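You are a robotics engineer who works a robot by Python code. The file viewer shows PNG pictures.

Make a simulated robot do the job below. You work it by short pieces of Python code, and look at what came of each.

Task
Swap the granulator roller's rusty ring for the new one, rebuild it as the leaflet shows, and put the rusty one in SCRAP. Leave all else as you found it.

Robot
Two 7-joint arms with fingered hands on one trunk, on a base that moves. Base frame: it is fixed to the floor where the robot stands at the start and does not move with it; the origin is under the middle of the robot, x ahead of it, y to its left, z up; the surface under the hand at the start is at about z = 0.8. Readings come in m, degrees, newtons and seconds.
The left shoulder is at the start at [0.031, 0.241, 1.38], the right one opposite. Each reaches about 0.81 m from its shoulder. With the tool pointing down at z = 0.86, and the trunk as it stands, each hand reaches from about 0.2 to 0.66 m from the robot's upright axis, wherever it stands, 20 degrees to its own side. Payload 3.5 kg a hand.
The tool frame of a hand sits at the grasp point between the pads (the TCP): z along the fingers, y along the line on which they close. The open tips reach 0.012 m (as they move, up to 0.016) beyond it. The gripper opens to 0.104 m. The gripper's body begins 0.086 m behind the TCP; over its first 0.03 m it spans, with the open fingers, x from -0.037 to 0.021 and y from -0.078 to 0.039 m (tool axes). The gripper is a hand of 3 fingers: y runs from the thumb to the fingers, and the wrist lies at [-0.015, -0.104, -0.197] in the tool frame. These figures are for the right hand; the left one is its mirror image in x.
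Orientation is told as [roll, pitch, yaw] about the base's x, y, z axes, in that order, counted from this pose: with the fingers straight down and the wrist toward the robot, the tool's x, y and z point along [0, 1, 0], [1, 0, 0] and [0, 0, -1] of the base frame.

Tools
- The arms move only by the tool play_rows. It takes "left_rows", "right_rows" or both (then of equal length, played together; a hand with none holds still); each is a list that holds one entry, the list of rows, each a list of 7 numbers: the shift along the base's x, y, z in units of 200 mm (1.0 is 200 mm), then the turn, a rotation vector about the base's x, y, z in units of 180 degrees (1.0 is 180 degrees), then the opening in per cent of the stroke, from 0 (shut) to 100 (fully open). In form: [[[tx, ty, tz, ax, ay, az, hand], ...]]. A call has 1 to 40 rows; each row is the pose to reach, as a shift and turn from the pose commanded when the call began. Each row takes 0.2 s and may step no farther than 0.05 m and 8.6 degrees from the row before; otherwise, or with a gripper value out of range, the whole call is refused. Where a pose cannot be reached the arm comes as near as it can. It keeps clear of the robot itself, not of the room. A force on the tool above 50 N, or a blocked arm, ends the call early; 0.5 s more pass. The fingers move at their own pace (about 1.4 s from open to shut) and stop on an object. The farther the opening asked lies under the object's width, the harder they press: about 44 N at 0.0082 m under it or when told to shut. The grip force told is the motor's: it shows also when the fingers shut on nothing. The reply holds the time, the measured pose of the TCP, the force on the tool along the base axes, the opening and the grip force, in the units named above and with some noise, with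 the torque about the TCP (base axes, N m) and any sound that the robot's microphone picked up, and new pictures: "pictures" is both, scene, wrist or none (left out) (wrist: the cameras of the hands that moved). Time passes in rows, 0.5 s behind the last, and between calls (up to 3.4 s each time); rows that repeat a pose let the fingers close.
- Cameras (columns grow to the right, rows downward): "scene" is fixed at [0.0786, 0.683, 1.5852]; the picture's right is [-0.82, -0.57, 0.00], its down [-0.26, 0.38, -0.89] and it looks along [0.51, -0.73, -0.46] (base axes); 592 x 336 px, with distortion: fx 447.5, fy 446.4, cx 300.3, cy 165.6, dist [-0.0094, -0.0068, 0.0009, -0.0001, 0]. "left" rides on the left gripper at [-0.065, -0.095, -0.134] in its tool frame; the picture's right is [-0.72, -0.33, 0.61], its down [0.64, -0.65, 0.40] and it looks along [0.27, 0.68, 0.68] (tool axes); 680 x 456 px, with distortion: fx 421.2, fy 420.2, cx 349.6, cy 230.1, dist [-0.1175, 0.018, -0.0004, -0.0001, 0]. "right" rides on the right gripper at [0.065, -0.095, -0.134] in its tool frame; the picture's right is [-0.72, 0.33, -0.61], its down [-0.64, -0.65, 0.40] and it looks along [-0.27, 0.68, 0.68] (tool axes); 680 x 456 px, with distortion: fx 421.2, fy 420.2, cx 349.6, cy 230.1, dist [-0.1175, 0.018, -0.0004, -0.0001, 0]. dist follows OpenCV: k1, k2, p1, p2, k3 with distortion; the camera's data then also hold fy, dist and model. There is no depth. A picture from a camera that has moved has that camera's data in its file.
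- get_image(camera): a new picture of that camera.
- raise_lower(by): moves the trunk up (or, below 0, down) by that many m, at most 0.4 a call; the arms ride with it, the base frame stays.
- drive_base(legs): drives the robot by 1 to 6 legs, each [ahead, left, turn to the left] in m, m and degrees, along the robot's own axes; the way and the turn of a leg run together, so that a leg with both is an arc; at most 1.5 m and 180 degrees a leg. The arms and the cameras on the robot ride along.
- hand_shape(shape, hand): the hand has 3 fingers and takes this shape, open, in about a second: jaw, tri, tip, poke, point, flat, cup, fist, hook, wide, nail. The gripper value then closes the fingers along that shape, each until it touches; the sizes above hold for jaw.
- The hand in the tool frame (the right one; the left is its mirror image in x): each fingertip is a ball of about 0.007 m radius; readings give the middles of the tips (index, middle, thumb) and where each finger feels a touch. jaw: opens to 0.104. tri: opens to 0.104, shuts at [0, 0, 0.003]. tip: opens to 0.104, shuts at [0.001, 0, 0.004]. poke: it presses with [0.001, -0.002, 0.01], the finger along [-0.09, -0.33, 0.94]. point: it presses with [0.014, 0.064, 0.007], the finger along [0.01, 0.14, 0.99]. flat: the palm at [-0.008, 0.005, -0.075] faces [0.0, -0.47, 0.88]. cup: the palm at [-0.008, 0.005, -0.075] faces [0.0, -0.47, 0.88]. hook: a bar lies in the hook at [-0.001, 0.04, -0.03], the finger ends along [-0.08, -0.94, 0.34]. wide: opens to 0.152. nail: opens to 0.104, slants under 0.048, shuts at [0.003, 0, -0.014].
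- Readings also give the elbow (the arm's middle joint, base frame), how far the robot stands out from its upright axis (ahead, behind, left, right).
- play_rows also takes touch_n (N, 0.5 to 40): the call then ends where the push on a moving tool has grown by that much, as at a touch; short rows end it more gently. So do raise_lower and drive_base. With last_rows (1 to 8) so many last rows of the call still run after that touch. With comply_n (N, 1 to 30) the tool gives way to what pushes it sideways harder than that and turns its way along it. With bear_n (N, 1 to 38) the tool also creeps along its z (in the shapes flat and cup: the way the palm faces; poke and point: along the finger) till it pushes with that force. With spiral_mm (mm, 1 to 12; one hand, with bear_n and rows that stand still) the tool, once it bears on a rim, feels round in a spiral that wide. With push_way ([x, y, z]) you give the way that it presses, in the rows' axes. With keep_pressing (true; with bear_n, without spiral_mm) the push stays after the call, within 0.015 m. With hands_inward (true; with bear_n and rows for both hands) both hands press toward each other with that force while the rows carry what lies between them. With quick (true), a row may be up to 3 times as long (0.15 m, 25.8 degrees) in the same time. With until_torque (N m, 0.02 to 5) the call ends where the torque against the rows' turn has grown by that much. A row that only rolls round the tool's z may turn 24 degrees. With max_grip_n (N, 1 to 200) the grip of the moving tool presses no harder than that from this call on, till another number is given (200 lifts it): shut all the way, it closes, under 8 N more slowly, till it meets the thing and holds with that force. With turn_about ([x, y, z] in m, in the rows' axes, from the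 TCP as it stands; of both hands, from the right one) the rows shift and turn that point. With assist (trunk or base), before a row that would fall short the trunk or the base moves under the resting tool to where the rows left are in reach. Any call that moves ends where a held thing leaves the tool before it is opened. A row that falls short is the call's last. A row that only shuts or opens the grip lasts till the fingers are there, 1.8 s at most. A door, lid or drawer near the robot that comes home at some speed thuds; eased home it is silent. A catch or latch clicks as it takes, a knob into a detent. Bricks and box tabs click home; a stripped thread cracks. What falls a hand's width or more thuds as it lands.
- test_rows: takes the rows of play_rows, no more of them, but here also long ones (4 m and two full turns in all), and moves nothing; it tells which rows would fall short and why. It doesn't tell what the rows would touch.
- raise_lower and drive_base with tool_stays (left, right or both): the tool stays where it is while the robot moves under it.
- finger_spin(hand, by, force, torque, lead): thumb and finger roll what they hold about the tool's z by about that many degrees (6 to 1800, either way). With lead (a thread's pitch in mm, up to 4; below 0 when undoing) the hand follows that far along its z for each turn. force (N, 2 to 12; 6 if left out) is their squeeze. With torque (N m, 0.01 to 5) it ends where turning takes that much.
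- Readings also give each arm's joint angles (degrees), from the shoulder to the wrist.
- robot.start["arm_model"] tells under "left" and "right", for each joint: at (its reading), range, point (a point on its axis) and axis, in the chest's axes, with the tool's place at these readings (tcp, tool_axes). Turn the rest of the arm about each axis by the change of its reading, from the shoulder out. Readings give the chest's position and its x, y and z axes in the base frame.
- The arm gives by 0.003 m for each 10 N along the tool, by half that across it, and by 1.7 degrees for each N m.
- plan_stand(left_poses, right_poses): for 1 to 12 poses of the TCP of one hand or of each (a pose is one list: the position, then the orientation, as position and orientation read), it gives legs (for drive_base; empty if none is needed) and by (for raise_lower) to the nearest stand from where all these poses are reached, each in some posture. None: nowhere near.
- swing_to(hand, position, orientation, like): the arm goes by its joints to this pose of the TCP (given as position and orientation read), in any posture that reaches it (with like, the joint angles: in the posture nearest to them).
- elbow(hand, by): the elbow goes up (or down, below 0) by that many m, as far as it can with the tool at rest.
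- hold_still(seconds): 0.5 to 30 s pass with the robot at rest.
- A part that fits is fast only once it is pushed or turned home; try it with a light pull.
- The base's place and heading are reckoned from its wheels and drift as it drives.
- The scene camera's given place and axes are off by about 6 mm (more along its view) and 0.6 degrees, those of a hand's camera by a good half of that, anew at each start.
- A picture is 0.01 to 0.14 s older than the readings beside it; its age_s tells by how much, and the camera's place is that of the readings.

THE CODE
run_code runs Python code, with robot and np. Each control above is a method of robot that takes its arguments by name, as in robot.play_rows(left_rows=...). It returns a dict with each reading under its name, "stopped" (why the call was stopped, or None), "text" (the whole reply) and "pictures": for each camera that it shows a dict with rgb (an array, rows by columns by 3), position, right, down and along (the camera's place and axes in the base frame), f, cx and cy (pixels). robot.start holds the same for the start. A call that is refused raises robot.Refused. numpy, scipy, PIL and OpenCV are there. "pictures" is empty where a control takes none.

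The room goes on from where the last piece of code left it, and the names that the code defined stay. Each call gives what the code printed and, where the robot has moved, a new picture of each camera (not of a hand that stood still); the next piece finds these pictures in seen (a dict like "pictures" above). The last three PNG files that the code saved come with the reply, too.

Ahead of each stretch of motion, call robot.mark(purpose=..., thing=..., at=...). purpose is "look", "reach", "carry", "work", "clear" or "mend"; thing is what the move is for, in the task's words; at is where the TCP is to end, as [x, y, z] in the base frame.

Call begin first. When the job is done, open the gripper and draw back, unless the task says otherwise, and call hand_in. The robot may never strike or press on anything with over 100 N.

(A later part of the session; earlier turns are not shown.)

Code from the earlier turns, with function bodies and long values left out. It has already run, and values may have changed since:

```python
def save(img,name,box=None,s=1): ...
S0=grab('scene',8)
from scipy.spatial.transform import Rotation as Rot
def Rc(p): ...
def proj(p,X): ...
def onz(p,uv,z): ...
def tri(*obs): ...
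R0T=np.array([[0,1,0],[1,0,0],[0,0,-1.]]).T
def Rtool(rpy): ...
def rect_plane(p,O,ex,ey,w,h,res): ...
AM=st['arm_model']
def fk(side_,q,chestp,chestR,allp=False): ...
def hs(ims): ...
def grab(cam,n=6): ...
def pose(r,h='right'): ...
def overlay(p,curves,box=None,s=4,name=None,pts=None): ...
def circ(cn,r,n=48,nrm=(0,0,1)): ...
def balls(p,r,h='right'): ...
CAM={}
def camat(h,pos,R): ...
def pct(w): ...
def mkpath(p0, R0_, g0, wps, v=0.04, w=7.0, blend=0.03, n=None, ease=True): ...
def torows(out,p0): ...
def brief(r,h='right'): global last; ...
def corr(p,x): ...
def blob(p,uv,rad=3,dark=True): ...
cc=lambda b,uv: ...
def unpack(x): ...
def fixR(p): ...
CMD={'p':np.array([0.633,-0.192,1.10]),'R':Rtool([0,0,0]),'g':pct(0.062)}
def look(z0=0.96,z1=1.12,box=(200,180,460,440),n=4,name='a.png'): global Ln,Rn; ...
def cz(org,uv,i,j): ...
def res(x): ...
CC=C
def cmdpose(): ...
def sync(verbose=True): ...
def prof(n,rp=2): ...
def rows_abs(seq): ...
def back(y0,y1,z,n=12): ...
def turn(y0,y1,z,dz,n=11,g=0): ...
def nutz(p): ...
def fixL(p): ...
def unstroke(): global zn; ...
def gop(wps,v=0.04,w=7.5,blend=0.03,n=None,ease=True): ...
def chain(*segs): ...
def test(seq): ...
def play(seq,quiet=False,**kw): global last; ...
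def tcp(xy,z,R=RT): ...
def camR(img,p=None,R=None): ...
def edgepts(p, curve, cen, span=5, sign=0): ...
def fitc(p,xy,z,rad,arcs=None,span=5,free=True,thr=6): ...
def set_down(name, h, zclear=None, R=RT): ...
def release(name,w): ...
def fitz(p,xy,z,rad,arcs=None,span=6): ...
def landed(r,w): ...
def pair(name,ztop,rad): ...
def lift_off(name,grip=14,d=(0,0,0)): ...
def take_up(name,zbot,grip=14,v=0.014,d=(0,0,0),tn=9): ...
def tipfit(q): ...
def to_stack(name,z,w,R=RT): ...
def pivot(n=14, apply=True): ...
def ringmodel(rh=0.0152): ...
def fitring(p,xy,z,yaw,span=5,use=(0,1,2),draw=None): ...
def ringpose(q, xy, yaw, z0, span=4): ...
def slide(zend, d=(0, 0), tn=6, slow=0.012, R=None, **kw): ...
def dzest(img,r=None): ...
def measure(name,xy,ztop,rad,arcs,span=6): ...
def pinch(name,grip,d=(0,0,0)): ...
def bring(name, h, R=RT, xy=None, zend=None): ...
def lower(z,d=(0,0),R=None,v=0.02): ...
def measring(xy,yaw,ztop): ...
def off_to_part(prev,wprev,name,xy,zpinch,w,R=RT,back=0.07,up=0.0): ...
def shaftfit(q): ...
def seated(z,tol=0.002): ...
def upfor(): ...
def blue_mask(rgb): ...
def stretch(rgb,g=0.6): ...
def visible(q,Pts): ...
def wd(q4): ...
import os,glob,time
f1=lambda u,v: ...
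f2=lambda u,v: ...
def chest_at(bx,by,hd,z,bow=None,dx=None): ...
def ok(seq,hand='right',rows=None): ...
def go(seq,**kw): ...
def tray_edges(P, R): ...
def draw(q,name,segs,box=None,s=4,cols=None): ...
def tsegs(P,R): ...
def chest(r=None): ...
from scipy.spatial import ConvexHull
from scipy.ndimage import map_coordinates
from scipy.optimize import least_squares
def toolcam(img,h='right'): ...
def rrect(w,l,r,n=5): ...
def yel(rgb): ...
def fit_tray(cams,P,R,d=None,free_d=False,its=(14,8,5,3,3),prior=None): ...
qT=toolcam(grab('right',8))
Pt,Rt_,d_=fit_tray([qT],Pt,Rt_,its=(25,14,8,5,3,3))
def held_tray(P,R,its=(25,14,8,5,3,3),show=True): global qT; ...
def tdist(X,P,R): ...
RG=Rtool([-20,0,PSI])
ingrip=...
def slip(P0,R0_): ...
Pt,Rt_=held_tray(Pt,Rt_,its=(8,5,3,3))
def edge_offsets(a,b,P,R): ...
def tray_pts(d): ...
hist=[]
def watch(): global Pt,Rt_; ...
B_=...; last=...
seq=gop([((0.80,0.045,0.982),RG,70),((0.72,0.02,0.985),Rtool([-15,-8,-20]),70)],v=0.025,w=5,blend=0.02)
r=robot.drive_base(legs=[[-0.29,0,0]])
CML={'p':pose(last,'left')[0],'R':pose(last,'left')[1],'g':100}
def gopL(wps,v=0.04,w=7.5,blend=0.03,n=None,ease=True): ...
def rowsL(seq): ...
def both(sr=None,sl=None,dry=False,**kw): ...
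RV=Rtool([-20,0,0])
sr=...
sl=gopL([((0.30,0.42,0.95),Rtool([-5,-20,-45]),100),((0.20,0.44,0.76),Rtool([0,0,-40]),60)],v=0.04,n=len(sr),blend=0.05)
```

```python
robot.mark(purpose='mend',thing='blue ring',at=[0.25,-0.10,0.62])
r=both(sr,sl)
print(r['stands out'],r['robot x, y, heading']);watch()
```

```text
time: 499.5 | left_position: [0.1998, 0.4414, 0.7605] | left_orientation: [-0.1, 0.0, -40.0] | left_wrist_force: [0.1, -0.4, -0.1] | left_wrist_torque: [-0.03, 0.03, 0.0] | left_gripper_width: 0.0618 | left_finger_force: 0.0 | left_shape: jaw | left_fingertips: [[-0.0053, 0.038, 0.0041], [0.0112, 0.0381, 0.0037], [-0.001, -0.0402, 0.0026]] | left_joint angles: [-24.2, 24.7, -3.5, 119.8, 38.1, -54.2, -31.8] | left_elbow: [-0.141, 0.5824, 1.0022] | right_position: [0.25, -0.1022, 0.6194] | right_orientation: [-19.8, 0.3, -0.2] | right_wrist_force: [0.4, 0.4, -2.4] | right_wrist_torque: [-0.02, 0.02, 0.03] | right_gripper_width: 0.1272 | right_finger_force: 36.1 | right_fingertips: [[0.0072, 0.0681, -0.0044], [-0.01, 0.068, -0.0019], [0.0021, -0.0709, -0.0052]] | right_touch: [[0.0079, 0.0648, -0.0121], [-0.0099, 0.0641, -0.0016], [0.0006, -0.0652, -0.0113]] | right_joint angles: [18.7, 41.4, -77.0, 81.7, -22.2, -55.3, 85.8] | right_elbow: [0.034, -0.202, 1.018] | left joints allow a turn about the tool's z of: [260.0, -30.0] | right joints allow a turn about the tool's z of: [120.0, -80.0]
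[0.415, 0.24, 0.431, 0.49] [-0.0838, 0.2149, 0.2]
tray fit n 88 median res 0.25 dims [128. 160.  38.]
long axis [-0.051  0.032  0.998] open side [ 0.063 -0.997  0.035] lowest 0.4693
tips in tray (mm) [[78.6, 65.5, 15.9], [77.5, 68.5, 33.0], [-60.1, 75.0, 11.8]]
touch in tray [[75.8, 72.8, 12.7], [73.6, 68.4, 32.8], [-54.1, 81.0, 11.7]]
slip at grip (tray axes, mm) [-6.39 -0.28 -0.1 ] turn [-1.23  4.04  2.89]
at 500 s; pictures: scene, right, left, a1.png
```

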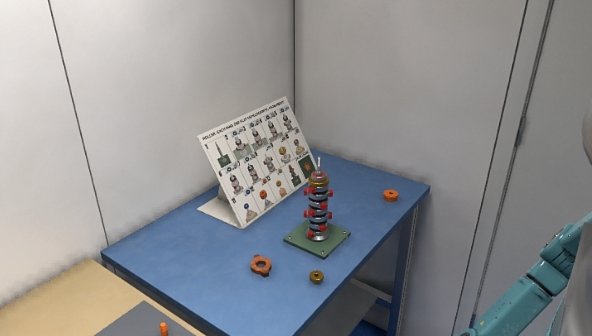

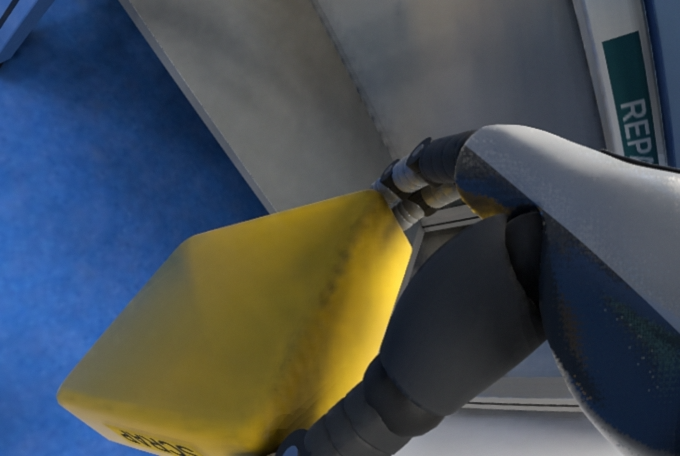

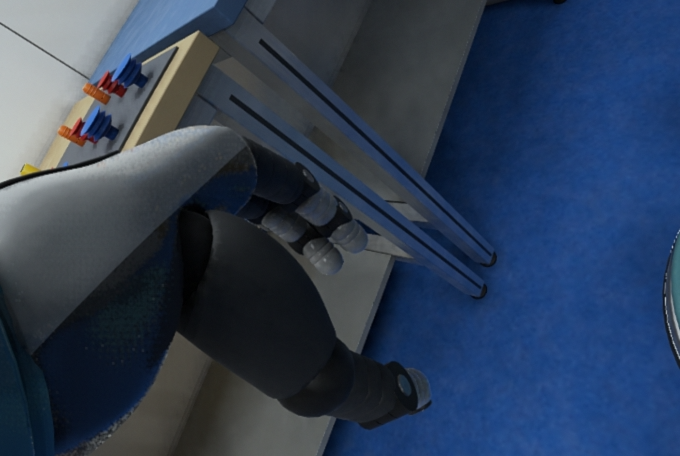

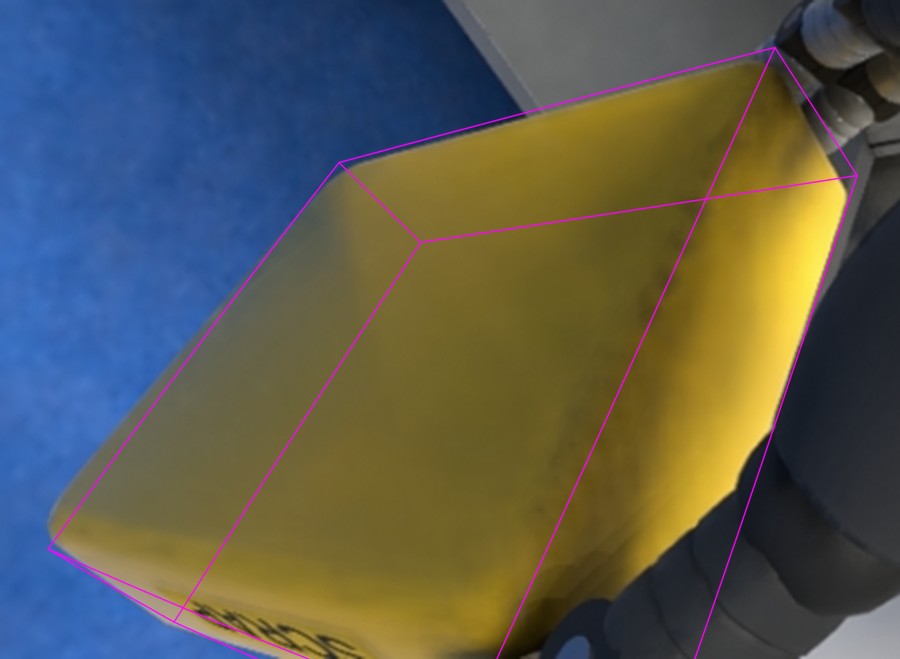

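```python
hist.pop();_,Pt,Rt_=hist[-2];Pt=Pt.copy();Rt_=Rt_.copy();PtG,RtG=Pt.copy(),Rt_.copy()
def fit_tray2(cams,P,R,its=(8,5,3),prior=None,quiet=False):
    d=d_;P=np.array(P,float);M=tray_pts(d)
    from scipy.ndimage import gaussian_filter
    Is=[np.log(gaussian_filter(q['rgb'].astype(float),(0.5,0.5,0))+12) for q in cams]
    for W in its:
        obs=[]
        for q,I in zip(cams,Is):
            X=P+M@R.T;Xc=(X-q['position'])@Rc(q).T;n2=Xc[:,:2]/Xc[:,2:];h=ConvexHull(n2).vertices;cen=proj(q,P+R[:,2]*d[2]/2)[0]
            Cb=I[...,2]-0.5*(I[...,0]+I[...,1])
            for i,j in zip(h,np.roll(h,-1)):
                L=np.linalg.norm(n2[i]-n2[j])*420
                if L<12: continue
                for t in np.linspace(0.05,0.95,max(2,int(L/5))):
                    x=X[i]*(1-t)+X[j]*t;u=proj(q,[x,x+(X[j]-X[i])*1e-3]);tg=u[1]-u[0];tg/=np.linalg.norm(tg);nn=np.array([tg[1],-tg[0]])
                    if nn@(u[0]-cen)<0: nn=-nn
                    s=np.arange(-W-3,W+3.01,0.25);uv=u[0]+s[:,None]*nn
                    if uv.min()<1 or uv[:,0].max()>I.shape[1]-2 or uv[:,1].max()>I.shape[0]-2: continue
                    c=map_coordinates(Cb,uv[:,::-1].T,order=1);g=np.gradient(c);k=12+np.argmax(g[12:-12])
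                    a,b=c[k-12],c[k+12]
                    if b-a<0.25 or a>-0.05: continue
                    rgb=np.stack([map_coordinates(q['rgb'][...,ch].astype(float),uv[k-12:k+13,::-1].T,order=1) for ch in range(3)],1)
                    dv=rgb[-1]-rgb[0];f_=np.clip((rgb-rgb[0])@dv/(dv@dv),0,1)
                    obs.append((q,i,j,t,u[0]+(s[k+12]-(f_.sum()-0.5)*0.25)*nn,nn))
        def f(x):
            R_=Rot.from_rotvec(x[3:6]).as_matrix()@R;X=P+x[:3]+M@R_.T;res=[]
            for q in cams:
                o=[o_ for o_ in obs if o_[0] is q]
                if not o: continue
                u=proj(q,[X[i]*(1-t)+X[j]*t for _,i,j,t,_,_ in o]);res+=list(((u-np.array([o_[4] for o_ in o]))*np.array([o_[5] for o_ in o])).sum(1))
            res=np.array(res);fs=max(0.6,W/5);res=np.sign(res)*fs*np.sqrt(np.log1p((res/fs)**2))
            return np.r_[res,x[:3]*20,x[3:6]*2,[] if prior is None else prior(P+x[:3],R_)]
        s=least_squares(f,np.zeros(6),x_scale=0.001)
        P=P+s.x[:3];R=Rot.from_rotvec(s.x[3:6]).as_matrix()@R
    if not quiet: print('tray fit n',len(obs),'median res',round(np.median(np.abs(s.fun[:len(obs)])),2))
    return P,R
GC=np.array([0,0.075,0.018])
def gprior(P,R):
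    dP=RtG.T@((P+R@GC)-(PtG+RtG@GC));dR=Rot.from_matrix(RtG.T@R).as_rotvec(degrees=True)
    return np.r_[dP*1000*np.array([2.0,1.0,1.0]),dR*np.array([0.02,1.0,1.0])]
def held_tray(P,R,its=(8,5,3),show=True):
    global qT
    qT=toolcam(grab('right',8));P,R=fit_tray2([qT],P,R,its=its,prior=gprior)
    if show: draw(qT,'/tmp/a1.png',tsegs(P,R))
    return P,R
watch()
robot.mark(purpose='mend',thing='blue ring',at=[0.30,-0.10,0.27])
r=robot.raise_lower(by=-0.348);print(r['text']);last=r
```

```text
tray fit n 126 median res 0.3
long axis [-0.009  0.009  1.   ] open side [-0.002 -1.     0.009] lowest 0.4716
tips in tray (mm) [[72.7, 68.9, 11.0], [72.7, 72.3, 28.1], [-66.2, 72.6, 15.8]]
touch in tray [[69.5, 76.0, 7.8], [68.8, 72.0, 28.1], [-60.5, 78.8, 15.1]]
slip at grip (tray axes, mm) [-0.51 -0.43 -0.14] turn [0.2  0.32 0.46]
time: 504.4
left_position: [0.1998, 0.4417, 0.4131]
left_orientation: [0.1, -0.2, -40.0]
left_wrist_force: [-0.3, 0.3, 0.2]
left_wrist_torque: [0.01, -0.03, -0.01]
left_gripper_width: 0.0618
left_finger_force: 0.1
left_shape: jaw
left_fingertips: [[-0.0053, 0.038, 0.0041], [0.0112, 0.0381, 0.0037], [-0.001, -0.0402, 0.0026]]
left_joint angles: [-29.7, 38.7, -7.5, 130.5, 23.8, -29.6, -15.4]
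left_elbow: [-0.0841, 0.6415, 0.7457]
right_position: [0.252, -0.1004, 0.2711]
right_orientation: [-20.2, 0.1, -0.2]
right_wrist_force: [-0.9, 0.7, 0.0]
right_wrist_torque: [-0.04, 0.02, 0.02]
right_gripper_width: 0.127
right_finger_force: 36.0
right_shape: wide
right_fingertips: [[0.0072, 0.0681, -0.0044], [-0.01, 0.068, -0.0019], [0.0006, -0.0705, -0.0053]]
right_touch: [[0.0073, 0.0651, -0.012], [-0.01, 0.0644, -0.0019], [0.0005, -0.0654, -0.0105]]
right_joint angles: [-4.5, 29.6, -29.0, 94.2, -48.5, -43.8, 68.3]
right_elbow: [-0.0192, -0.1624, 0.6581]
trunk travel left (down, up): [-0.001, 0.753]
robot x, y, heading: [-0.0838, 0.2149, 0.2]
stands out: [0.417, 0.24, 0.5, 0.453]
chest position: [0.0875, 0.2167, 0.9071]
chest axes: [[0.8814, 0.003, -0.4724], [-0.0033, 1.0, 0.0001], [0.4724, 0.0015, 0.8814]]
at 504 s; pictures: scene, right, left, a1.png
```

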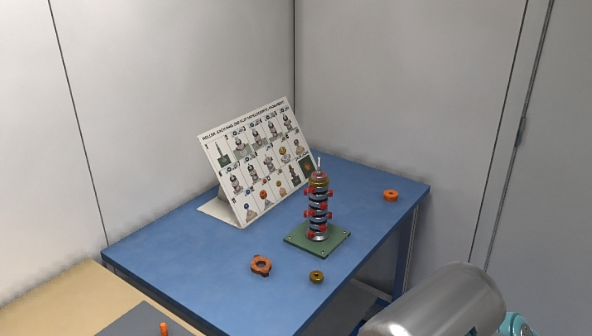

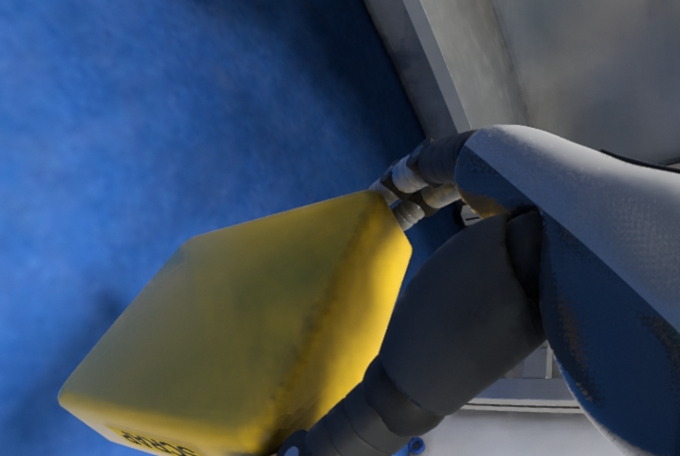

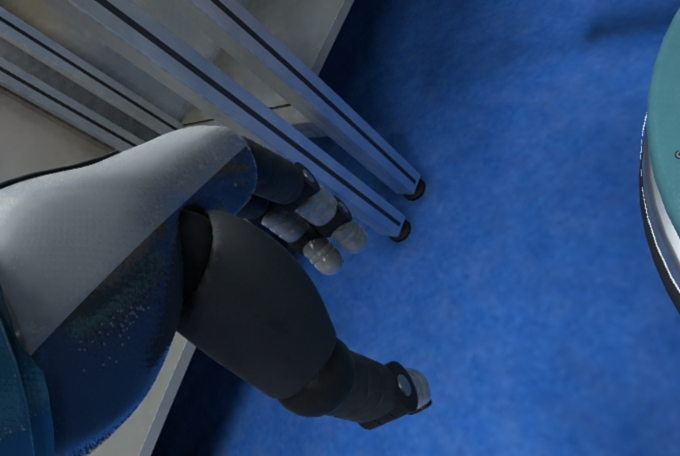

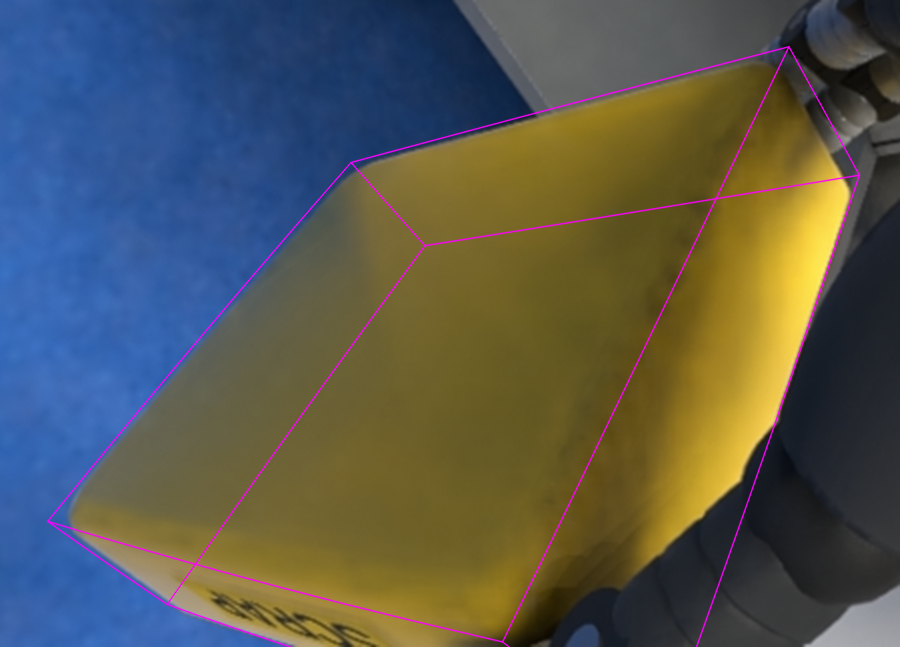

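```python
CMD['p']=np.array([0.25,-0.10,0.62-0.348]);CML['p']=CML['p']-[0,0,0.348]
pivot()
Rn=camR(grab('right',16));save(Rn['rgb'],'/tmp/a2.png',box=(385,425,445,456),s=15)
R0w=np.array([[1,0,0],[0,0,-1],[0,1,0]],float)
def Rtray(al,be,ro): return Rot.from_euler('yxz',[ro,-al,-be],degrees=True).as_matrix()@R0w
KF=np.array([0.065,-0.080,0.038]);KN=np.array([-0.065,-0.080,0.038])
CORN=np.array([[x,y,z] for x in (-0.065,0.065) for y in (-0.08,0.08) for z in (0,0.038)])
def hand_for(K,Rw,k=KF):
    R=Rw@Rt_.T;return np.array(K)-R@(Pt+Rt_@k),R
def tray_now(k=KF): return CMD['p']+CMD['R']@(Pt+Rt_@k),CMD['R']@Rt_
WR=np.array([-0.015,-0.104,-0.197])
cp,cR=chest();SH=cp+cR@np.array([0.02,-0.2405,0]);print('shoulder',SH, SH[:2]-last['robot x, y, heading'][:2])
for nm,K,o in [('corner',(0.435,-0.688,0.017),(23,14,3)),('corner+25',(0.435,-0.688,0.042),(23,14,3)),('flat+25',(0.435,-0.686,0.042),(2,2,0)),('flat+10',(0.455,-0.686,0.010),(1,0,0)),('floor',(0.47,-0.686,0.0),(0,0,0))]:
    p,R=hand_for(K,Rtray(*o));w=p+R@WR
    print(nm,'tcp',np.round(p,3),'wrist',np.round(w,3),'cam',np.round(p+R@[0.065,-0.095,-0.134],3),'low',round((p+(Pt+CORN@Rt_.T)@R.T)[:,2].min(),4),'max horiz',round(np.sqrt(0.581**2-(SH[2]-w[2])**2),3))
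```

```text
pivot - tracked (mm) [ 0.6  -0.54 -0.76] n 14 rms 0.28
shoulder [ 0.1059 -0.0237  0.8976] [ 0.1897 -0.2386]
code120:15: RuntimeWarning: invalid value encountered in sqrt
  print(nm,'tcp',np.round(p,3),'wrist',np.round(w,3),'cam',np.round(p+R@[0.065,-0.095,-0.134],3),'low',round((p+(Pt+CORN@Rt_.T)@R.T)[:,2].min(),4),'max horiz',round(np.sqrt(0.581**2-(SH[2]-w[2])**2),3))
corner tcp [ 0.402 -0.602  0.148] wrist [ 0.343 -0.459  0.309] cam [ 0.35  -0.444  0.209] low 0.0022 max horiz nan
corner+25 tcp [ 0.402 -0.602  0.173] wrist [ 0.343 -0.459  0.334] cam [ 0.35  -0.444  0.234] low 0.0272 max horiz 0.143
flat+25 tcp [ 0.375 -0.66   0.189] wrist [ 0.275 -0.598  0.379] cam [ 0.285 -0.547  0.291] low 0.0407 max horiz 0.261
flat+10 tcp [ 0.395 -0.665  0.157] wrist [ 0.292 -0.61   0.348] cam [ 0.3   -0.557  0.261] low 0.0093 max horiz 0.189
floor tcp [ 0.41  -0.667  0.148] wrist [ 0.307 -0.616  0.339] cam [ 0.315 -0.562  0.253] low 0.0 max horiz 0.161
at 504 s; pictures: scene, a2.png
```

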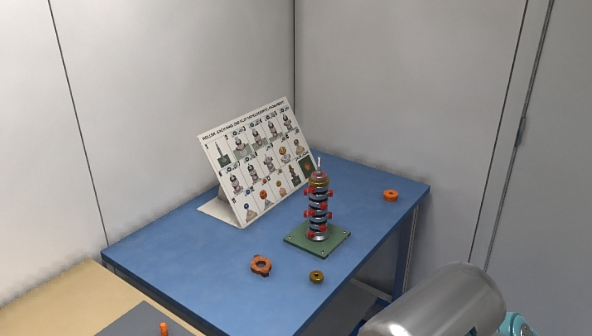

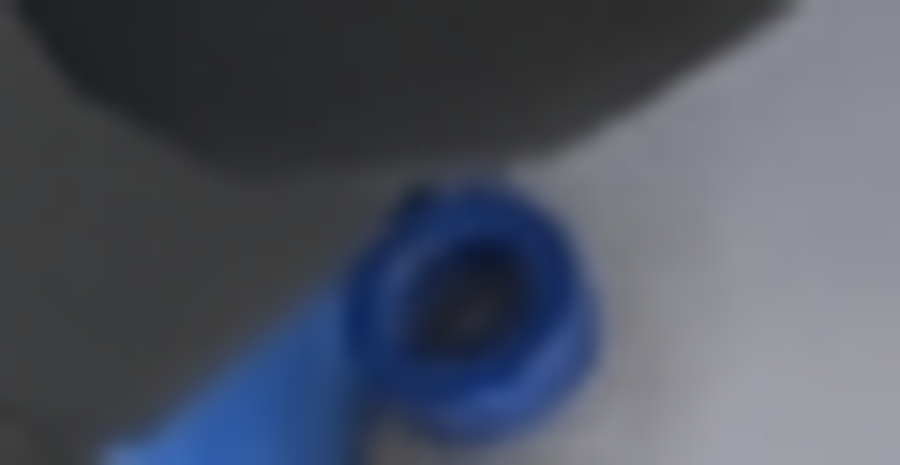

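```python
for o in [(25,8,15),(25,6,20),(22,7,18),(27,5,22),(25,-6.5,15),(25,-8.7,20)]:
    Rw=Rtray(*o);p,R=hand_for((0.435,-0.688,0.018),Rw);w=p+R@WR
    print(o,'e1n %.1f e2n %.1f'%(np.degrees(np.arcsin(Rw[1,1])),np.degrees(np.arcsin(-Rw[1,0]))),'e1',np.round(Rw[:,1],2),'wrist',np.round(w,3),'cam',np.round(p+R@[0.065,-0.095,-0.134],3),'low',round((p+(Pt+CORN@Rt_.T)@R.T)[:,2].min(),4),'xmax',round((p+(Pt+CORN@Rt_.T)@R.T)[:,0].max(),3),'max horiz',round(np.sqrt(0.581**2-(SH[2]-w[2])**2),3))
# where the right camera puts things now
for uv in [(416.3,445.3)]:
    print(np.round(onz(Rn,uv,0.0145),3))
save(Rn['rgb'],'/tmp/a1.png',s=1.6)
```

```text
(25, 8, 15) e1n 21.6 e2n 14.0 e1 [0.31 0.37 0.88] wrist [ 0.397 -0.461  0.324] cam [ 0.384 -0.446  0.223] low 0.0019 xmax 0.49 max horiz 0.09
(25, 6, 20) e1n 21.1 e2n 14.0 e1 [0.38 0.36 0.85] wrist [ 0.421 -0.464  0.328] cam [ 0.401 -0.447  0.229] low 0.0019 xmax 0.5 max horiz 0.114
(22, 7, 18) e1n 18.4 e2n 13.3 e1 [0.35 0.32 0.88] wrist [ 0.41  -0.479  0.338] cam [ 0.394 -0.458  0.239] low 0.0038 xmax 0.495 max horiz 0.155
(27, 5, 22) e1n 22.7 e2n 14.5 e1 [0.41 0.39 0.83] wrist [ 0.432 -0.454  0.321] cam [ 0.408 -0.441  0.222] low 0.0007 xmax 0.504 max horiz 0.07
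(25, -6.5, 15) e1n 25.8 e2n -0.0 e1 [0.21 0.43 0.88] wrist [ 0.341 -0.477  0.324] cam [ 0.325 -0.466  0.223] low 0.0019 xmax 0.469 max horiz 0.09
(25, -8.7, 20) e1n 26.4 e2n 0.0 e1 [0.28 0.44 0.85] wrist [ 0.365 -0.474  0.328] cam [ 0.341 -0.464  0.229] low 0.0019 xmax 0.479 max horiz 0.114
Traceback (most recent call last):
  File "code121", line 6, in <module>
    print(np.round(onz(Rn,uv,0.0145),3))
                   ~~~^^^^^^^^^^^^^^
  File "code3", line 16, in onz
    o,d=ray(p,uv); return o+d*(z-o[2])/d[2]
        ~~~^^^^^^
  File "code3", line 10, in ray
    x=cv2.undistortPointsIter(np.array([[uv]],np.float64),K(p),np.array(p['dist']),None,None,(cv2.TERM_CRITERIA_COUNT|cv2.TERM_CRITERIA_EPS,50,1e-9))[0,0]
                                                          ~^^^
TypeError: 'tuple' object is not callable
at 504 s; pictures: none, as the robot has not moved
```

```python
def K(p): return np.array([[p['f'],0,p['cx']],[0,p.get('fy',p['f']),p['cy']],[0,0,1.0]])
print({k:v for k,v in Rn.items() if k!='rgb'})
print('ring',np.round(onz(Rn,(416.0,445.3),0.0145),3))
Sc=corr(S0,CC['scene'])
def inchest(cp,bow):
    R=Rot.from_euler('y',bow,degrees=True).as_matrix();q=dict(Sc)
    q['position']=R.T@(np.array(Sc['position'])-cp)
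    for k in ('right','down','along'): q[k]=R.T@np.array(Sc[k])
    return q
qa=inchest(np.array([0.1447,-0.0011,1.2542]),5.3);qb=inchest(np.array([0.2442,0.2184,1.2548]),5.3)
H,e=tri((qa,(481,41)),(qb,(322,66)));print('head disc centre in chest',np.round(H,3),e,'radius',42/447*((H-qa['position'])@qa['along']),55/447*((H-qb['position'])@qb['along']))
cp,cR=chest();Hw=cp+cR@H;print('now',np.round(Hw,3),'rel base',np.round(Hw[:2]-last['robot x, y, heading'][:2],3),proj(Sc,Hw))
save(grab('scene',4)['rgb'],'/tmp/a1.png',s=1.6)
```

```text
{'position': array([0.1545, 0.0064, 0.3747]), 'right': array([ 0.3237, -0.4672,  0.8228]), 'down': array([-0.6564, -0.7372, -0.1604]), 'along': array([ 0.6814, -0.4882, -0.5453]), 'f': 421.2, 'cx': 349.6, 'cy': 230.1, 'fy': 420.2, 'dist': array([-0.1175,  0.018 , -0.0004, -0.0001,  0.    ]), 'model': 'radial', 'age_s': 0.096, 'sd': array([0., 0., 0., 0., 0., 0., 0., 0., 0., 0., 0., 0.])}
ring [ 0.435 -0.688  0.015]
head disc centre in chest [0.054 0.081 0.213] [array([0. , 0.1]), array([-0. , -0.1])] radius 0.053172797484402075 0.056157497112750684
now [0.236 0.298 1.069] rel base [0.319 0.083] [[366.3412 363.8327]]
at 504 s; pictures: a1.png
```

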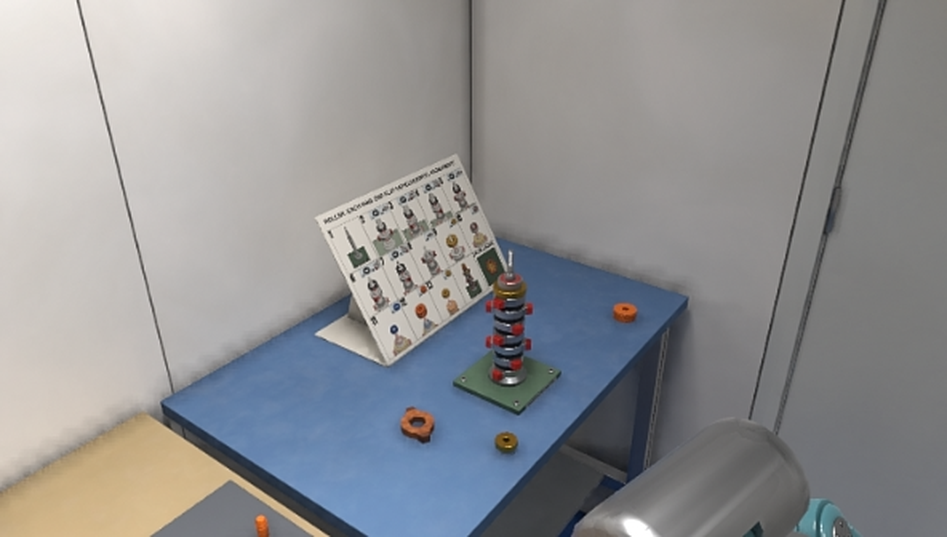

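```python
B0=np.array([*last['robot x, y, heading'][:2],0.0])
OC=(20,9,10)
p,R=hand_for(B0+[0.235,-0.385,0.04],Rtray(*OC))
seq=gop([(p,R,70)],v=0.02,w=4)
robot.mark(purpose='mend',thing='blue ring',at=list(map(float,p)))
r=go(seq);print(r['stands out'])
watch()
r=robot.hold_still(seconds=5);last=r;print(r['right_mean force'],r['right_wrist_torque']);watch()
```

```text
TEST: 10 right hand would fall short: row 8, 9, 10 (row 8: the arm would meet the robot's body; short by 0.006 m and 1.0 degrees; no clear posture reaches the last pose from here; it does with the base 0.0 m ahead and 0.1 to the left; it does with the tool turned by [11.0, 6.0, -9.0] degrees about the base axes; with assist the robot looks for a place from which the rows are in reach)
Traceback (most recent call last):
  File "code123", line 6, in <module>
    r=go(seq);print(r['stands out'])
  File "code97", line 8, in go
    if not ok(seq): raise RuntimeError('not played')
                    ^^^^^^^^^^^^^^^^^^^^^^^^^^^^^^^^
RuntimeError: not played
at 504 s; pictures: scene
```

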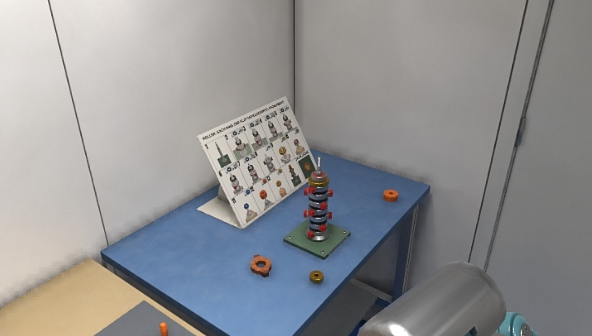

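```python
def reach(Krel,o,k=KF):
    p,R=hand_for(B0+Krel,Rtray(*o),k)
    seq=[(p+[0,0,0.05],R,70),(p,R,70)]
    t=robot.test_rows(right_rows=[rows_abs(seq)])['text']
    return '.' if t.startswith('every row') else ('B' if 'body' in t.split('\n')[0][:140] else 'x')
t0=time.time()
xs=np.arange(0.18,0.421,0.03);ys=np.arange(-0.38,-0.541,-0.03)
for o,z in [(OC,0.017),((20,-3.5,10),0.04)]:
    print(o,z,'x:',np.round(xs,2))
    for y in ys: print(round(y,2),' '.join(reach(np.array([x,y,z]),o) for x in xs))
print(time.time()-t0)
```

```text
(20, 9, 10) 0.017 x: [0.18 0.21 0.24 0.27 0.3  0.33 0.36 0.39 0.42]
-0.38 B B B B . . . . x
-0.41 B B B B . . . . x
-0.44 B B . . . . . . x
-0.47 B . . . . . . . x
-0.5 . . . . . . . . x
-0.53 . . . . . . . x x
(20, -3.5, 10) 0.04 x: [0.18 0.21 0.24 0.27 0.3  0.33 0.36 0.39 0.42]
-0.38 B B B B B . . . .
-0.41 B B B B . . . . .
-0.44 B B B . . . . . .
-0.47 . . . . . . . . .
-0.5 . . . . . . . . .
-0.53 . . . . . . . . .
47.991872787475586
at 504 s; pictures: scene
```

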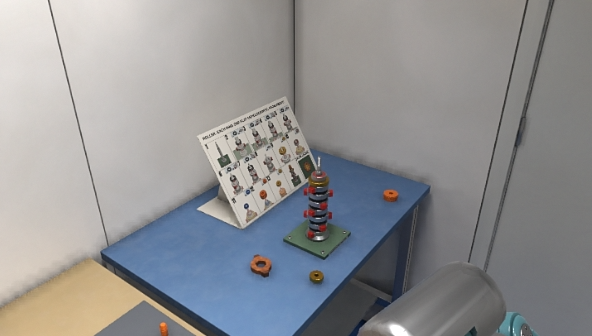

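```python
p,R=hand_for(B0+[0.26,-0.445,0.04],Rtray(*OC))
seq=gop([(p,R,70)],v=0.02,w=4)
robot.mark(purpose='mend',thing='blue ring',at=list(map(float,p)))
r=go(seq);print(r['stands out'])
watch()
r=robot.hold_still(seconds=5);last=r;print(r['right_mean force'],r['right_wrist_torque']);watch()
```

```text
time: 507.3 | right_position: [0.1538, -0.1564, 0.1779] | right_orientation: [-39.6, 9.9, -12.3] | right_wrist_force: [-0.3, -0.1, -1.5] | right_wrist_torque: [0.03, 0.04, -0.04] | right_gripper_width: 0.1269 | right_finger_force: 35.9 | right_fingertips: [[0.0072, 0.067, -0.005], [-0.01, 0.068, -0.0019], [0.0006, -0.0705, -0.0053]] | right_touch: [[0.007, 0.0661, -0.0114], [-0.0099, 0.0641, -0.0014], [0.001, -0.0665, -0.0108]] | right_joint angles: [5.3, 14.2, -29.4, 55.3, -63.3, -51.7, 79.5] | right_elbow: [0.0173, -0.0834, 0.6144] | right joints allow a turn about the tool's z of: [30.0, -130.0]
   err [-0.1 -1.6 -2.3]
[0.351, 0.24, 0.5, 0.406]
tray fit n 128 median res 0.22
long axis [0.221 0.294 0.93 ] open side [-0.153 -0.931  0.331] lowest 0.0287
tips in tray (mm) [[71.6, 69.8, 10.6], [72.7, 72.9, 27.8], [-65.9, 73.7, 17.4]]
touch in tray [[70.7, 75.9, 8.6], [68.8, 72.4, 27.9], [-61.8, 78.7, 15.1]]
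slip at grip (tray axes, mm) [ 0.03 -0.49  0.03] turn [ 0.73 -0.18  0.06]
[-0.03, 0.05, -1.42] [0.01, -0.01, -0.01]
tray fit n 122 median res 0.22
long axis [0.223 0.299 0.928] open side [-0.148 -0.93   0.336] lowest 0.0287
tips in tray (mm) [[71.6, 70.0, 11.0], [72.7, 72.9, 28.2], [-65.9, 73.7, 17.3]]
touch in tray [[70.4, 76.2, 7.5], [68.5, 73.6, 28.0], [-60.8, 78.8, 15.8]]
slip at grip (tray axes, mm) [-0.01 -0.06 -0.13] turn [-0.34  0.2  -0.08]
at 512 s; pictures: scene, right, a1.png
```

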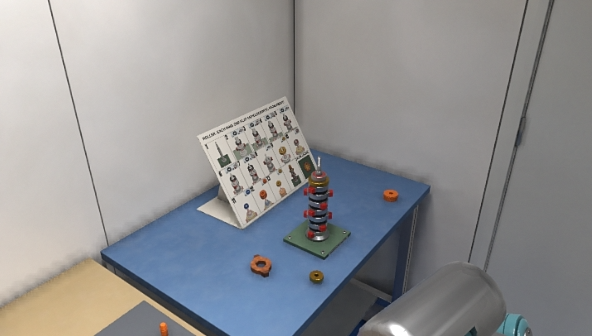

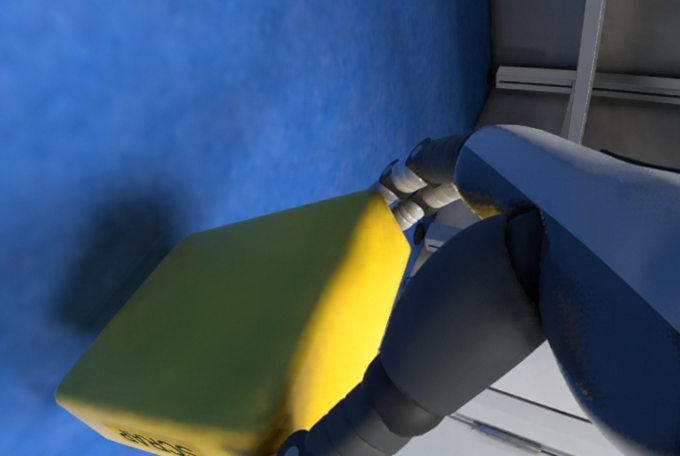

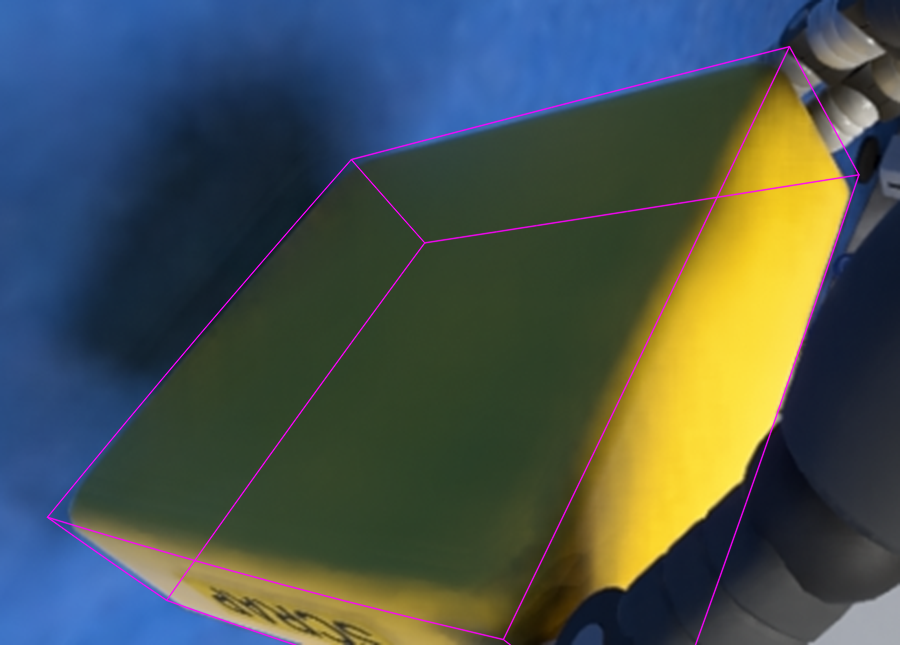

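```python
def after_drive(r,b_old):
    b=np.array(r['robot x, y, heading']);Rz=Rot.from_euler('z',b[2]-b_old[2],degrees=True).as_matrix()
    for C,h in ((CMD,'right'),(CML,'left')):
        C['p']=pose(r,h)[0];C['R']=pose(r,h)[1]
b_old=np.array(last['robot x, y, heading'])
robot.mark(purpose='mend',thing='blue ring',at=[0.345,-0.57,0.18])
r=robot.drive_base(legs=[[0.195,-0.415,0]]);print(r['text']);last=r
Rk=CMD['R'].copy();after_drive(r,b_old)
print(Rot.from_matrix(CMD['R']@Rk.T).as_rotvec(degrees=True))
pv=pivot()
```

```text
time: 515.2
left_position: [0.4023, 0.0263, 0.4122]
left_orientation: [0.0, -0.1, -39.5]
left_wrist_force: [0.4, 0.7, -0.2]
left_wrist_torque: [-0.01, 0.04, 0.05]
left_gripper_width: 0.0618
left_finger_force: 0.0
left_shape: jaw
left_fingertips: [[-0.0053, 0.038, 0.0041], [0.0112, 0.0381, 0.0037], [-0.001, -0.0402, 0.0026]]
left_joint angles: [-29.5, 38.6, -7.6, 130.5, 23.8, -30.0, -15.3]
left_elbow: [0.1175, 0.2253, 0.7482]
right_position: [0.3634, -0.5707, 0.1795]
right_orientation: [-39.5, 9.9, -11.9]
right_wrist_force: [0.2, 0.7, -1.8]
right_wrist_torque: [0.0, 0.0, -0.04]
right_gripper_width: 0.1266
right_finger_force: 36.5
right_shape: wide
right_fingertips: [[0.0075, 0.0675, -0.0038], [-0.01, 0.068, -0.0019], [0.0017, -0.0717, -0.0051]]
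right_touch: [[0.0079, 0.0641, -0.0124], [-0.01, 0.0632, -0.0016], [0.002, -0.066, -0.0105]]
right_joint angles: [5.3, 14.2, -29.4, 55.2, -63.3, -51.6, 79.5]
right_elbow: [0.22, -0.5029, 0.6143]
trunk travel left (down, up): [-0.001, 0.753]
robot x, y, heading: [0.1226, -0.2034, 0.7]
stands out: [0.351, 0.24, 0.5, 0.406]
chest position: [0.2924, -0.1994, 0.9073]
chest axes: [[0.8813, 0.0095, -0.4725], [-0.0107, 0.9999, 0.0002], [0.4724, 0.0049, 0.8814]]
[ 0.29   -0.0442  0.5797]
pivot - tracked (mm) [-1.61  0.17  0.48] n 8 rms 0.28
at 515 s; pictures: scene, right, left
```

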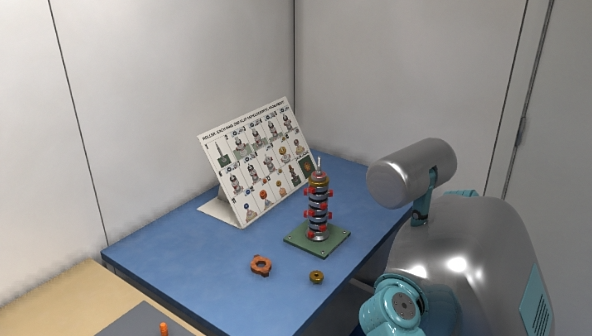

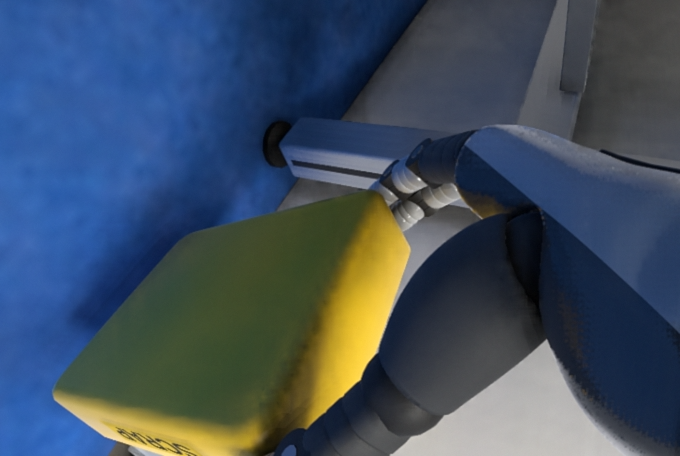

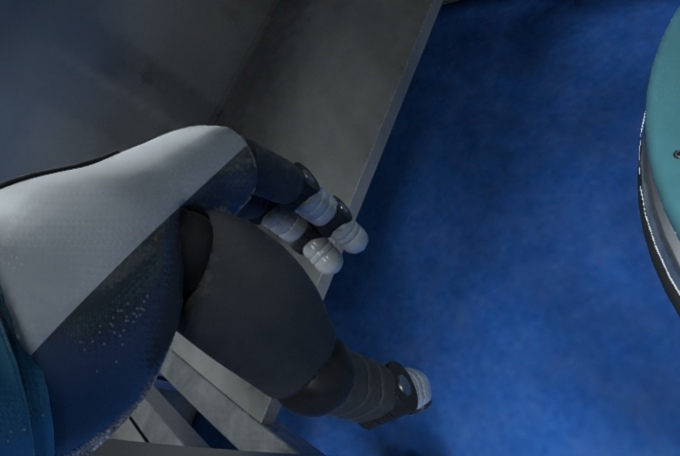

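```python
CMD['p']=pv.copy()
watch()
cp,cR=chest();RING=np.array([0.435,-0.688,0.0145])
qL=np.array(last['left_joint angles']);mL=AM['left'];rgL=np.array(mL['range']);print(rgL.tolist())
tL,ML=CAM['left']
def obs_cost(q,want,uvw):
    p,R,pts=fk('left',q,cp,cR,True);c=p+R@tL;A=R@ML;d=(RING-c)@A
    uv=np.array([349.6+421*d[0]/max(d[2],0.05),230+420*d[1]/max(d[2],0.05)])
    sh,el,wr=pts[1],pts[3],pts[5]
    P=np.vstack([np.linspace(sh,el,8),np.linspace(el,wr,8),np.linspace(wr,p,4),c])
    dist=np.hypot(np.maximum(0.48-P[:,0],0),np.maximum(np.maximum(0.69-P[:,2],P[:,2]-0.80),0))
    mid=rgL.mean(1);half=(rgL[:,1]-rgL[:,0])/2
    return np.r_[(c-want)*[60,30,15],(uv-uvw)/60,np.maximum(0.10-dist,0)*200,np.maximum(0.33-p[2],0)*100,np.maximum(np.abs(q-mid)-(half-8),0)*0.5,(q-qL)*0.004,max(0,0.12-(el[1]-cp[1]))*100]
best=[]
rg_=np.random.default_rng(0)
for k in range(14):
    q0=np.clip(np.array([30,-5,-40,50,0,0,0])+rg_.normal(size=7)*[10,10,30,15,70,40,80],rgL[:,0]+2,rgL[:,1]-2)
    s=least_squares(obs_cost,q0,bounds=(rgL[:,0],rgL[:,1]),args=(np.array([0.57,-0.25,0.38]),np.array([490,230])),max_nfev=80)
    best.append((s.cost,s.x))
best.sort(key=lambda a:a[0])
for c_,q in best[:7]:
    p,R,pts=fk('left',q,cp,cR,True);c=p+R@tL
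    print(round(c_,1),np.round(q),'tcp',np.round(p,3),'cam',np.round(c,3),'d',round(np.linalg.norm(c-RING),3),'elbow',np.round(pts[3],3),'rpy',np.round(Rot.from_matrix(R@R0T.T).as_euler('xyz',degrees=True)))
```

```text
tray fit n 105 median res 0.29
long axis [0.216 0.29  0.932] open side [-0.135 -0.937  0.323] lowest 0.0277
tips in tray (mm) [[72.2, 69.0, 11.0], [72.6, 73.3, 28.1], [-67.0, 73.8, 15.4]]
touch in tray [[68.9, 77.0, 7.6], [67.8, 73.1, 28.1], [-61.3, 78.7, 13.2]]
slip at grip (tray axes, mm) [-0.03 -0.48  0.56] turn [0.4  0.32 0.13]
[[-66.0, 170.0], [-23.0, 147.0], [-147.0, 147.0], [2.0, 144.0], [-164.0, 164.0], [-115.0, 115.0], [-172.0, 172.0]]
0.3 [  44.   -8.  -67.   52. -113.   45.   -7.] tcp [ 0.499 -0.4    0.33 ] cam [ 0.57  -0.249  0.389] d 0.593 elbow [ 0.399 -0.026  0.617] rpy [  60.   32. -178.]
0.3 [  44.   -8.  -67.   52. -113.   45.   -7.] tcp [ 0.499 -0.4    0.33 ] cam [ 0.57  -0.249  0.389] d 0.593 elbow [ 0.399 -0.026  0.617] rpy [  60.   32. -178.]
0.4 [ 26. -15. -34.  59.  38. -60. 138.] tcp [ 0.482 -0.385  0.329] cam [ 0.57  -0.248  0.401] d 0.601 elbow [ 0.323 -0.052  0.61 ] rpy [ 65.  49. 171.]
0.4 [ 26. -15. -34.  59.  38. -60. 138.] tcp [ 0.482 -0.385  0.329] cam [ 0.57  -0.248  0.401] d 0.601 elbow [ 0.323 -0.052  0.61 ] rpy [ 65.  49. 171.]
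0.4 [ 26. -15. -34.  59.  38. -60. 138.] tcp [ 0.482 -0.385  0.329] cam [ 0.57  -0.248  0.401] d 0.601 elbow [ 0.323 -0.052  0.61 ] rpy [ 65.  49. 171.]
0.4 [ 26. -15. -34.  59.  38. -60. 138.] tcp [ 0.482 -0.385  0.329] cam [ 0.57  -0.248  0.401] d 0.601 elbow [ 0.323 -0.052  0.61 ] rpy [ 65.  49. 171.]
0.4 [ 26. -15. -34.  59.  38. -60. 138.] tcp [ 0.482 -0.385  0.329] cam [ 0.57  -0.248  0.401] d 0.601 elbow [ 0.323 -0.052  0.61 ] rpy [ 65.  49. 171.]
at 515 s; pictures: a1.png
```

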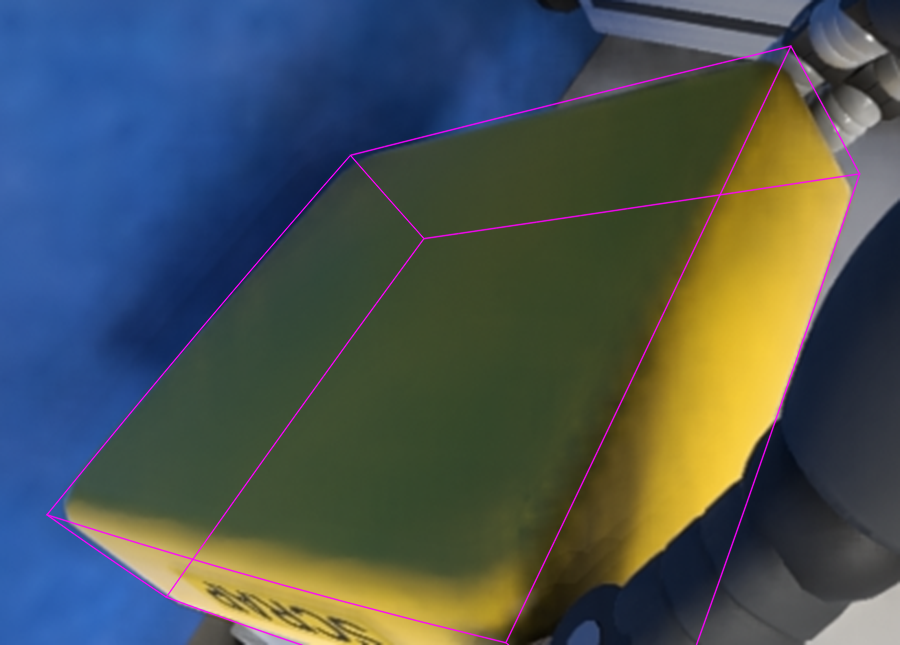

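```python
Ln=corr(grab('left',8),CC['left'])
for z in (0.1,0.15,0.2,0.25): print(z,np.round(onz(Ln,(440,2),z),3),np.round(onz(Ln,(330,262),z),3),np.round(onz(Ln,(266,422),z),3))
qw=best[2][1]
for t in np.linspace(0,1,9):
    p,R,pts=fk('left',qL+(qw-qL)*t,cp,cR,True);print(np.round(p,3),'cam',np.round(p+R@tL,3),'wrist',np.round(pts[5],3),'elbow',np.round(pts[3],3))
Rn=camR(grab('right',12))
print('leg foot',np.round(onz(Rn,(277,144),0.005),3),'wall foot',np.round(onz(Rn,(425,3),0),3),np.round(onz(Rn,(340,118),0),3),np.round(onz(Rn,(288,192),0),3))
```

```text
0.1 [ 0.749 -0.585  0.1  ] [ 0.767 -0.051  0.1  ] [0.77  0.206 0.1  ]
0.15 [ 0.697 -0.515  0.15 ] [ 0.714 -0.041  0.15 ] [0.716 0.188 0.15 ]
0.2 [ 0.646 -0.445  0.2  ] [ 0.66  -0.031  0.2  ] [0.662 0.169 0.2  ]
0.25 [ 0.594 -0.375  0.25 ] [ 0.606 -0.021  0.25 ] [0.608 0.15  0.25 ]
[0.403 0.026 0.413] cam [0.287 0.036 0.547] wrist [0.332 0.104 0.61 ] elbow [0.119 0.224 0.747]
[0.397 0.005 0.371] cam [0.314 0.002 0.528] wrist [0.341 0.092 0.569] elbow [0.123 0.194 0.712]
[ 0.4   -0.033  0.338] cam [ 0.355 -0.03   0.511] wrist [0.355 0.07  0.532] elbow [0.135 0.161 0.679]
[ 0.411 -0.083  0.315] cam [ 0.404 -0.059  0.491] wrist [0.374 0.039 0.499] elbow [0.156 0.127 0.65 ]
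[ 0.428 -0.141  0.301] cam [ 0.453 -0.087  0.469] wrist [ 0.397 -0.002  0.473] elbow [0.182 0.092 0.627]
[ 0.448 -0.204  0.296] cam [ 0.498 -0.119  0.445] wrist [ 0.424 -0.05   0.457] elbow [0.214 0.055 0.61 ]
[ 0.466 -0.267  0.3  ] cam [ 0.534 -0.157  0.422] wrist [ 0.452 -0.103  0.451] elbow [0.25  0.019 0.601]
[ 0.478 -0.329  0.312] cam [ 0.558 -0.202  0.407] wrist [ 0.48  -0.158  0.457] elbow [ 0.287 -0.017  0.601]
[ 0.482 -0.385  0.329] cam [ 0.57  -0.248  0.401] wrist [ 0.504 -0.214  0.472] elbow [ 0.323 -0.052  0.61 ]
leg foot [ 0.52  -0.647  0.005] wall foot [ 0.911 -0.707  0.   ] [ 0.625 -0.702  0.   ] [ 0.508 -0.701  0.   ]
at 515 s; pictures: none, as the robot has not moved
```

```python
p,R=fk('left',qw,cp,cR);rpy=Rot.from_matrix(R@R0T.T).as_euler('xyz',degrees=True)
robot.mark(purpose='look',thing='blue ring',at=list(map(float,p)))
r=robot.swing_to(hand='left',position=list(map(float,p)),orientation=list(map(float,rpy)),like=list(map(float,qw)));brief(r,'left')
CML['p'],CML['R']=p,R
Ln=corr(grab('left',16),CC['left'])
uv=proj(Ln,RING)[0];print(uv);u,v=map(int,uv)
save(Ln['rgb'],'/tmp/a2.png',box=(u-70,v-70,u+70,v+70),s=7)
```

```text
time: 518.9 | left_position: [0.4836, -0.3842, 0.3283] | left_orientation: [64.6, 49.4, 170.2] | left_wrist_force: [0.2, -0.6, -0.2] | left_wrist_torque: [-0.04, 0.0, 0.03] | left_gripper_width: 0.0618 | left_finger_force: 0.0 | left_shape: jaw | left_fingertips: [[-0.0053, 0.038, 0.0041], [0.0112, 0.0381, 0.0037], [-0.001, -0.0402, 0.0026]] | left_joint angles: [45.4, -1.7, -76.2, 58.6, 69.3, -39.5, 157.2] | left_elbow: [0.3998, 0.0085, 0.6119] | right_position: [0.3637, -0.571, 0.1795] | right_orientation: [-39.5, 9.9, -11.9] | right_wrist_force: [0.3, 0.5, -1.6] | right_wrist_torque: [-0.02, -0.05, 0.0] | right_gripper_width: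 0.1265 | right_finger_force: 36.1 | right_fingertips: [[0.0077, 0.0659, -0.0042], [-0.01, 0.068, -0.0019], [0.0014, -0.0712, -0.0057]] | right_touch: [[0.0078, 0.0657, -0.0119], [-0.0097, 0.0634, -0.0015], [0.0013, -0.0659, -0.0118]] | right_joint angles: [5.3, 14.2, -29.4, 55.3, -63.3, -51.6, 79.5] | right_elbow: [0.22, -0.5029, 0.6143]
[491.7223 220.1356]
at 519 s; pictures: scene, left, a2.png
```

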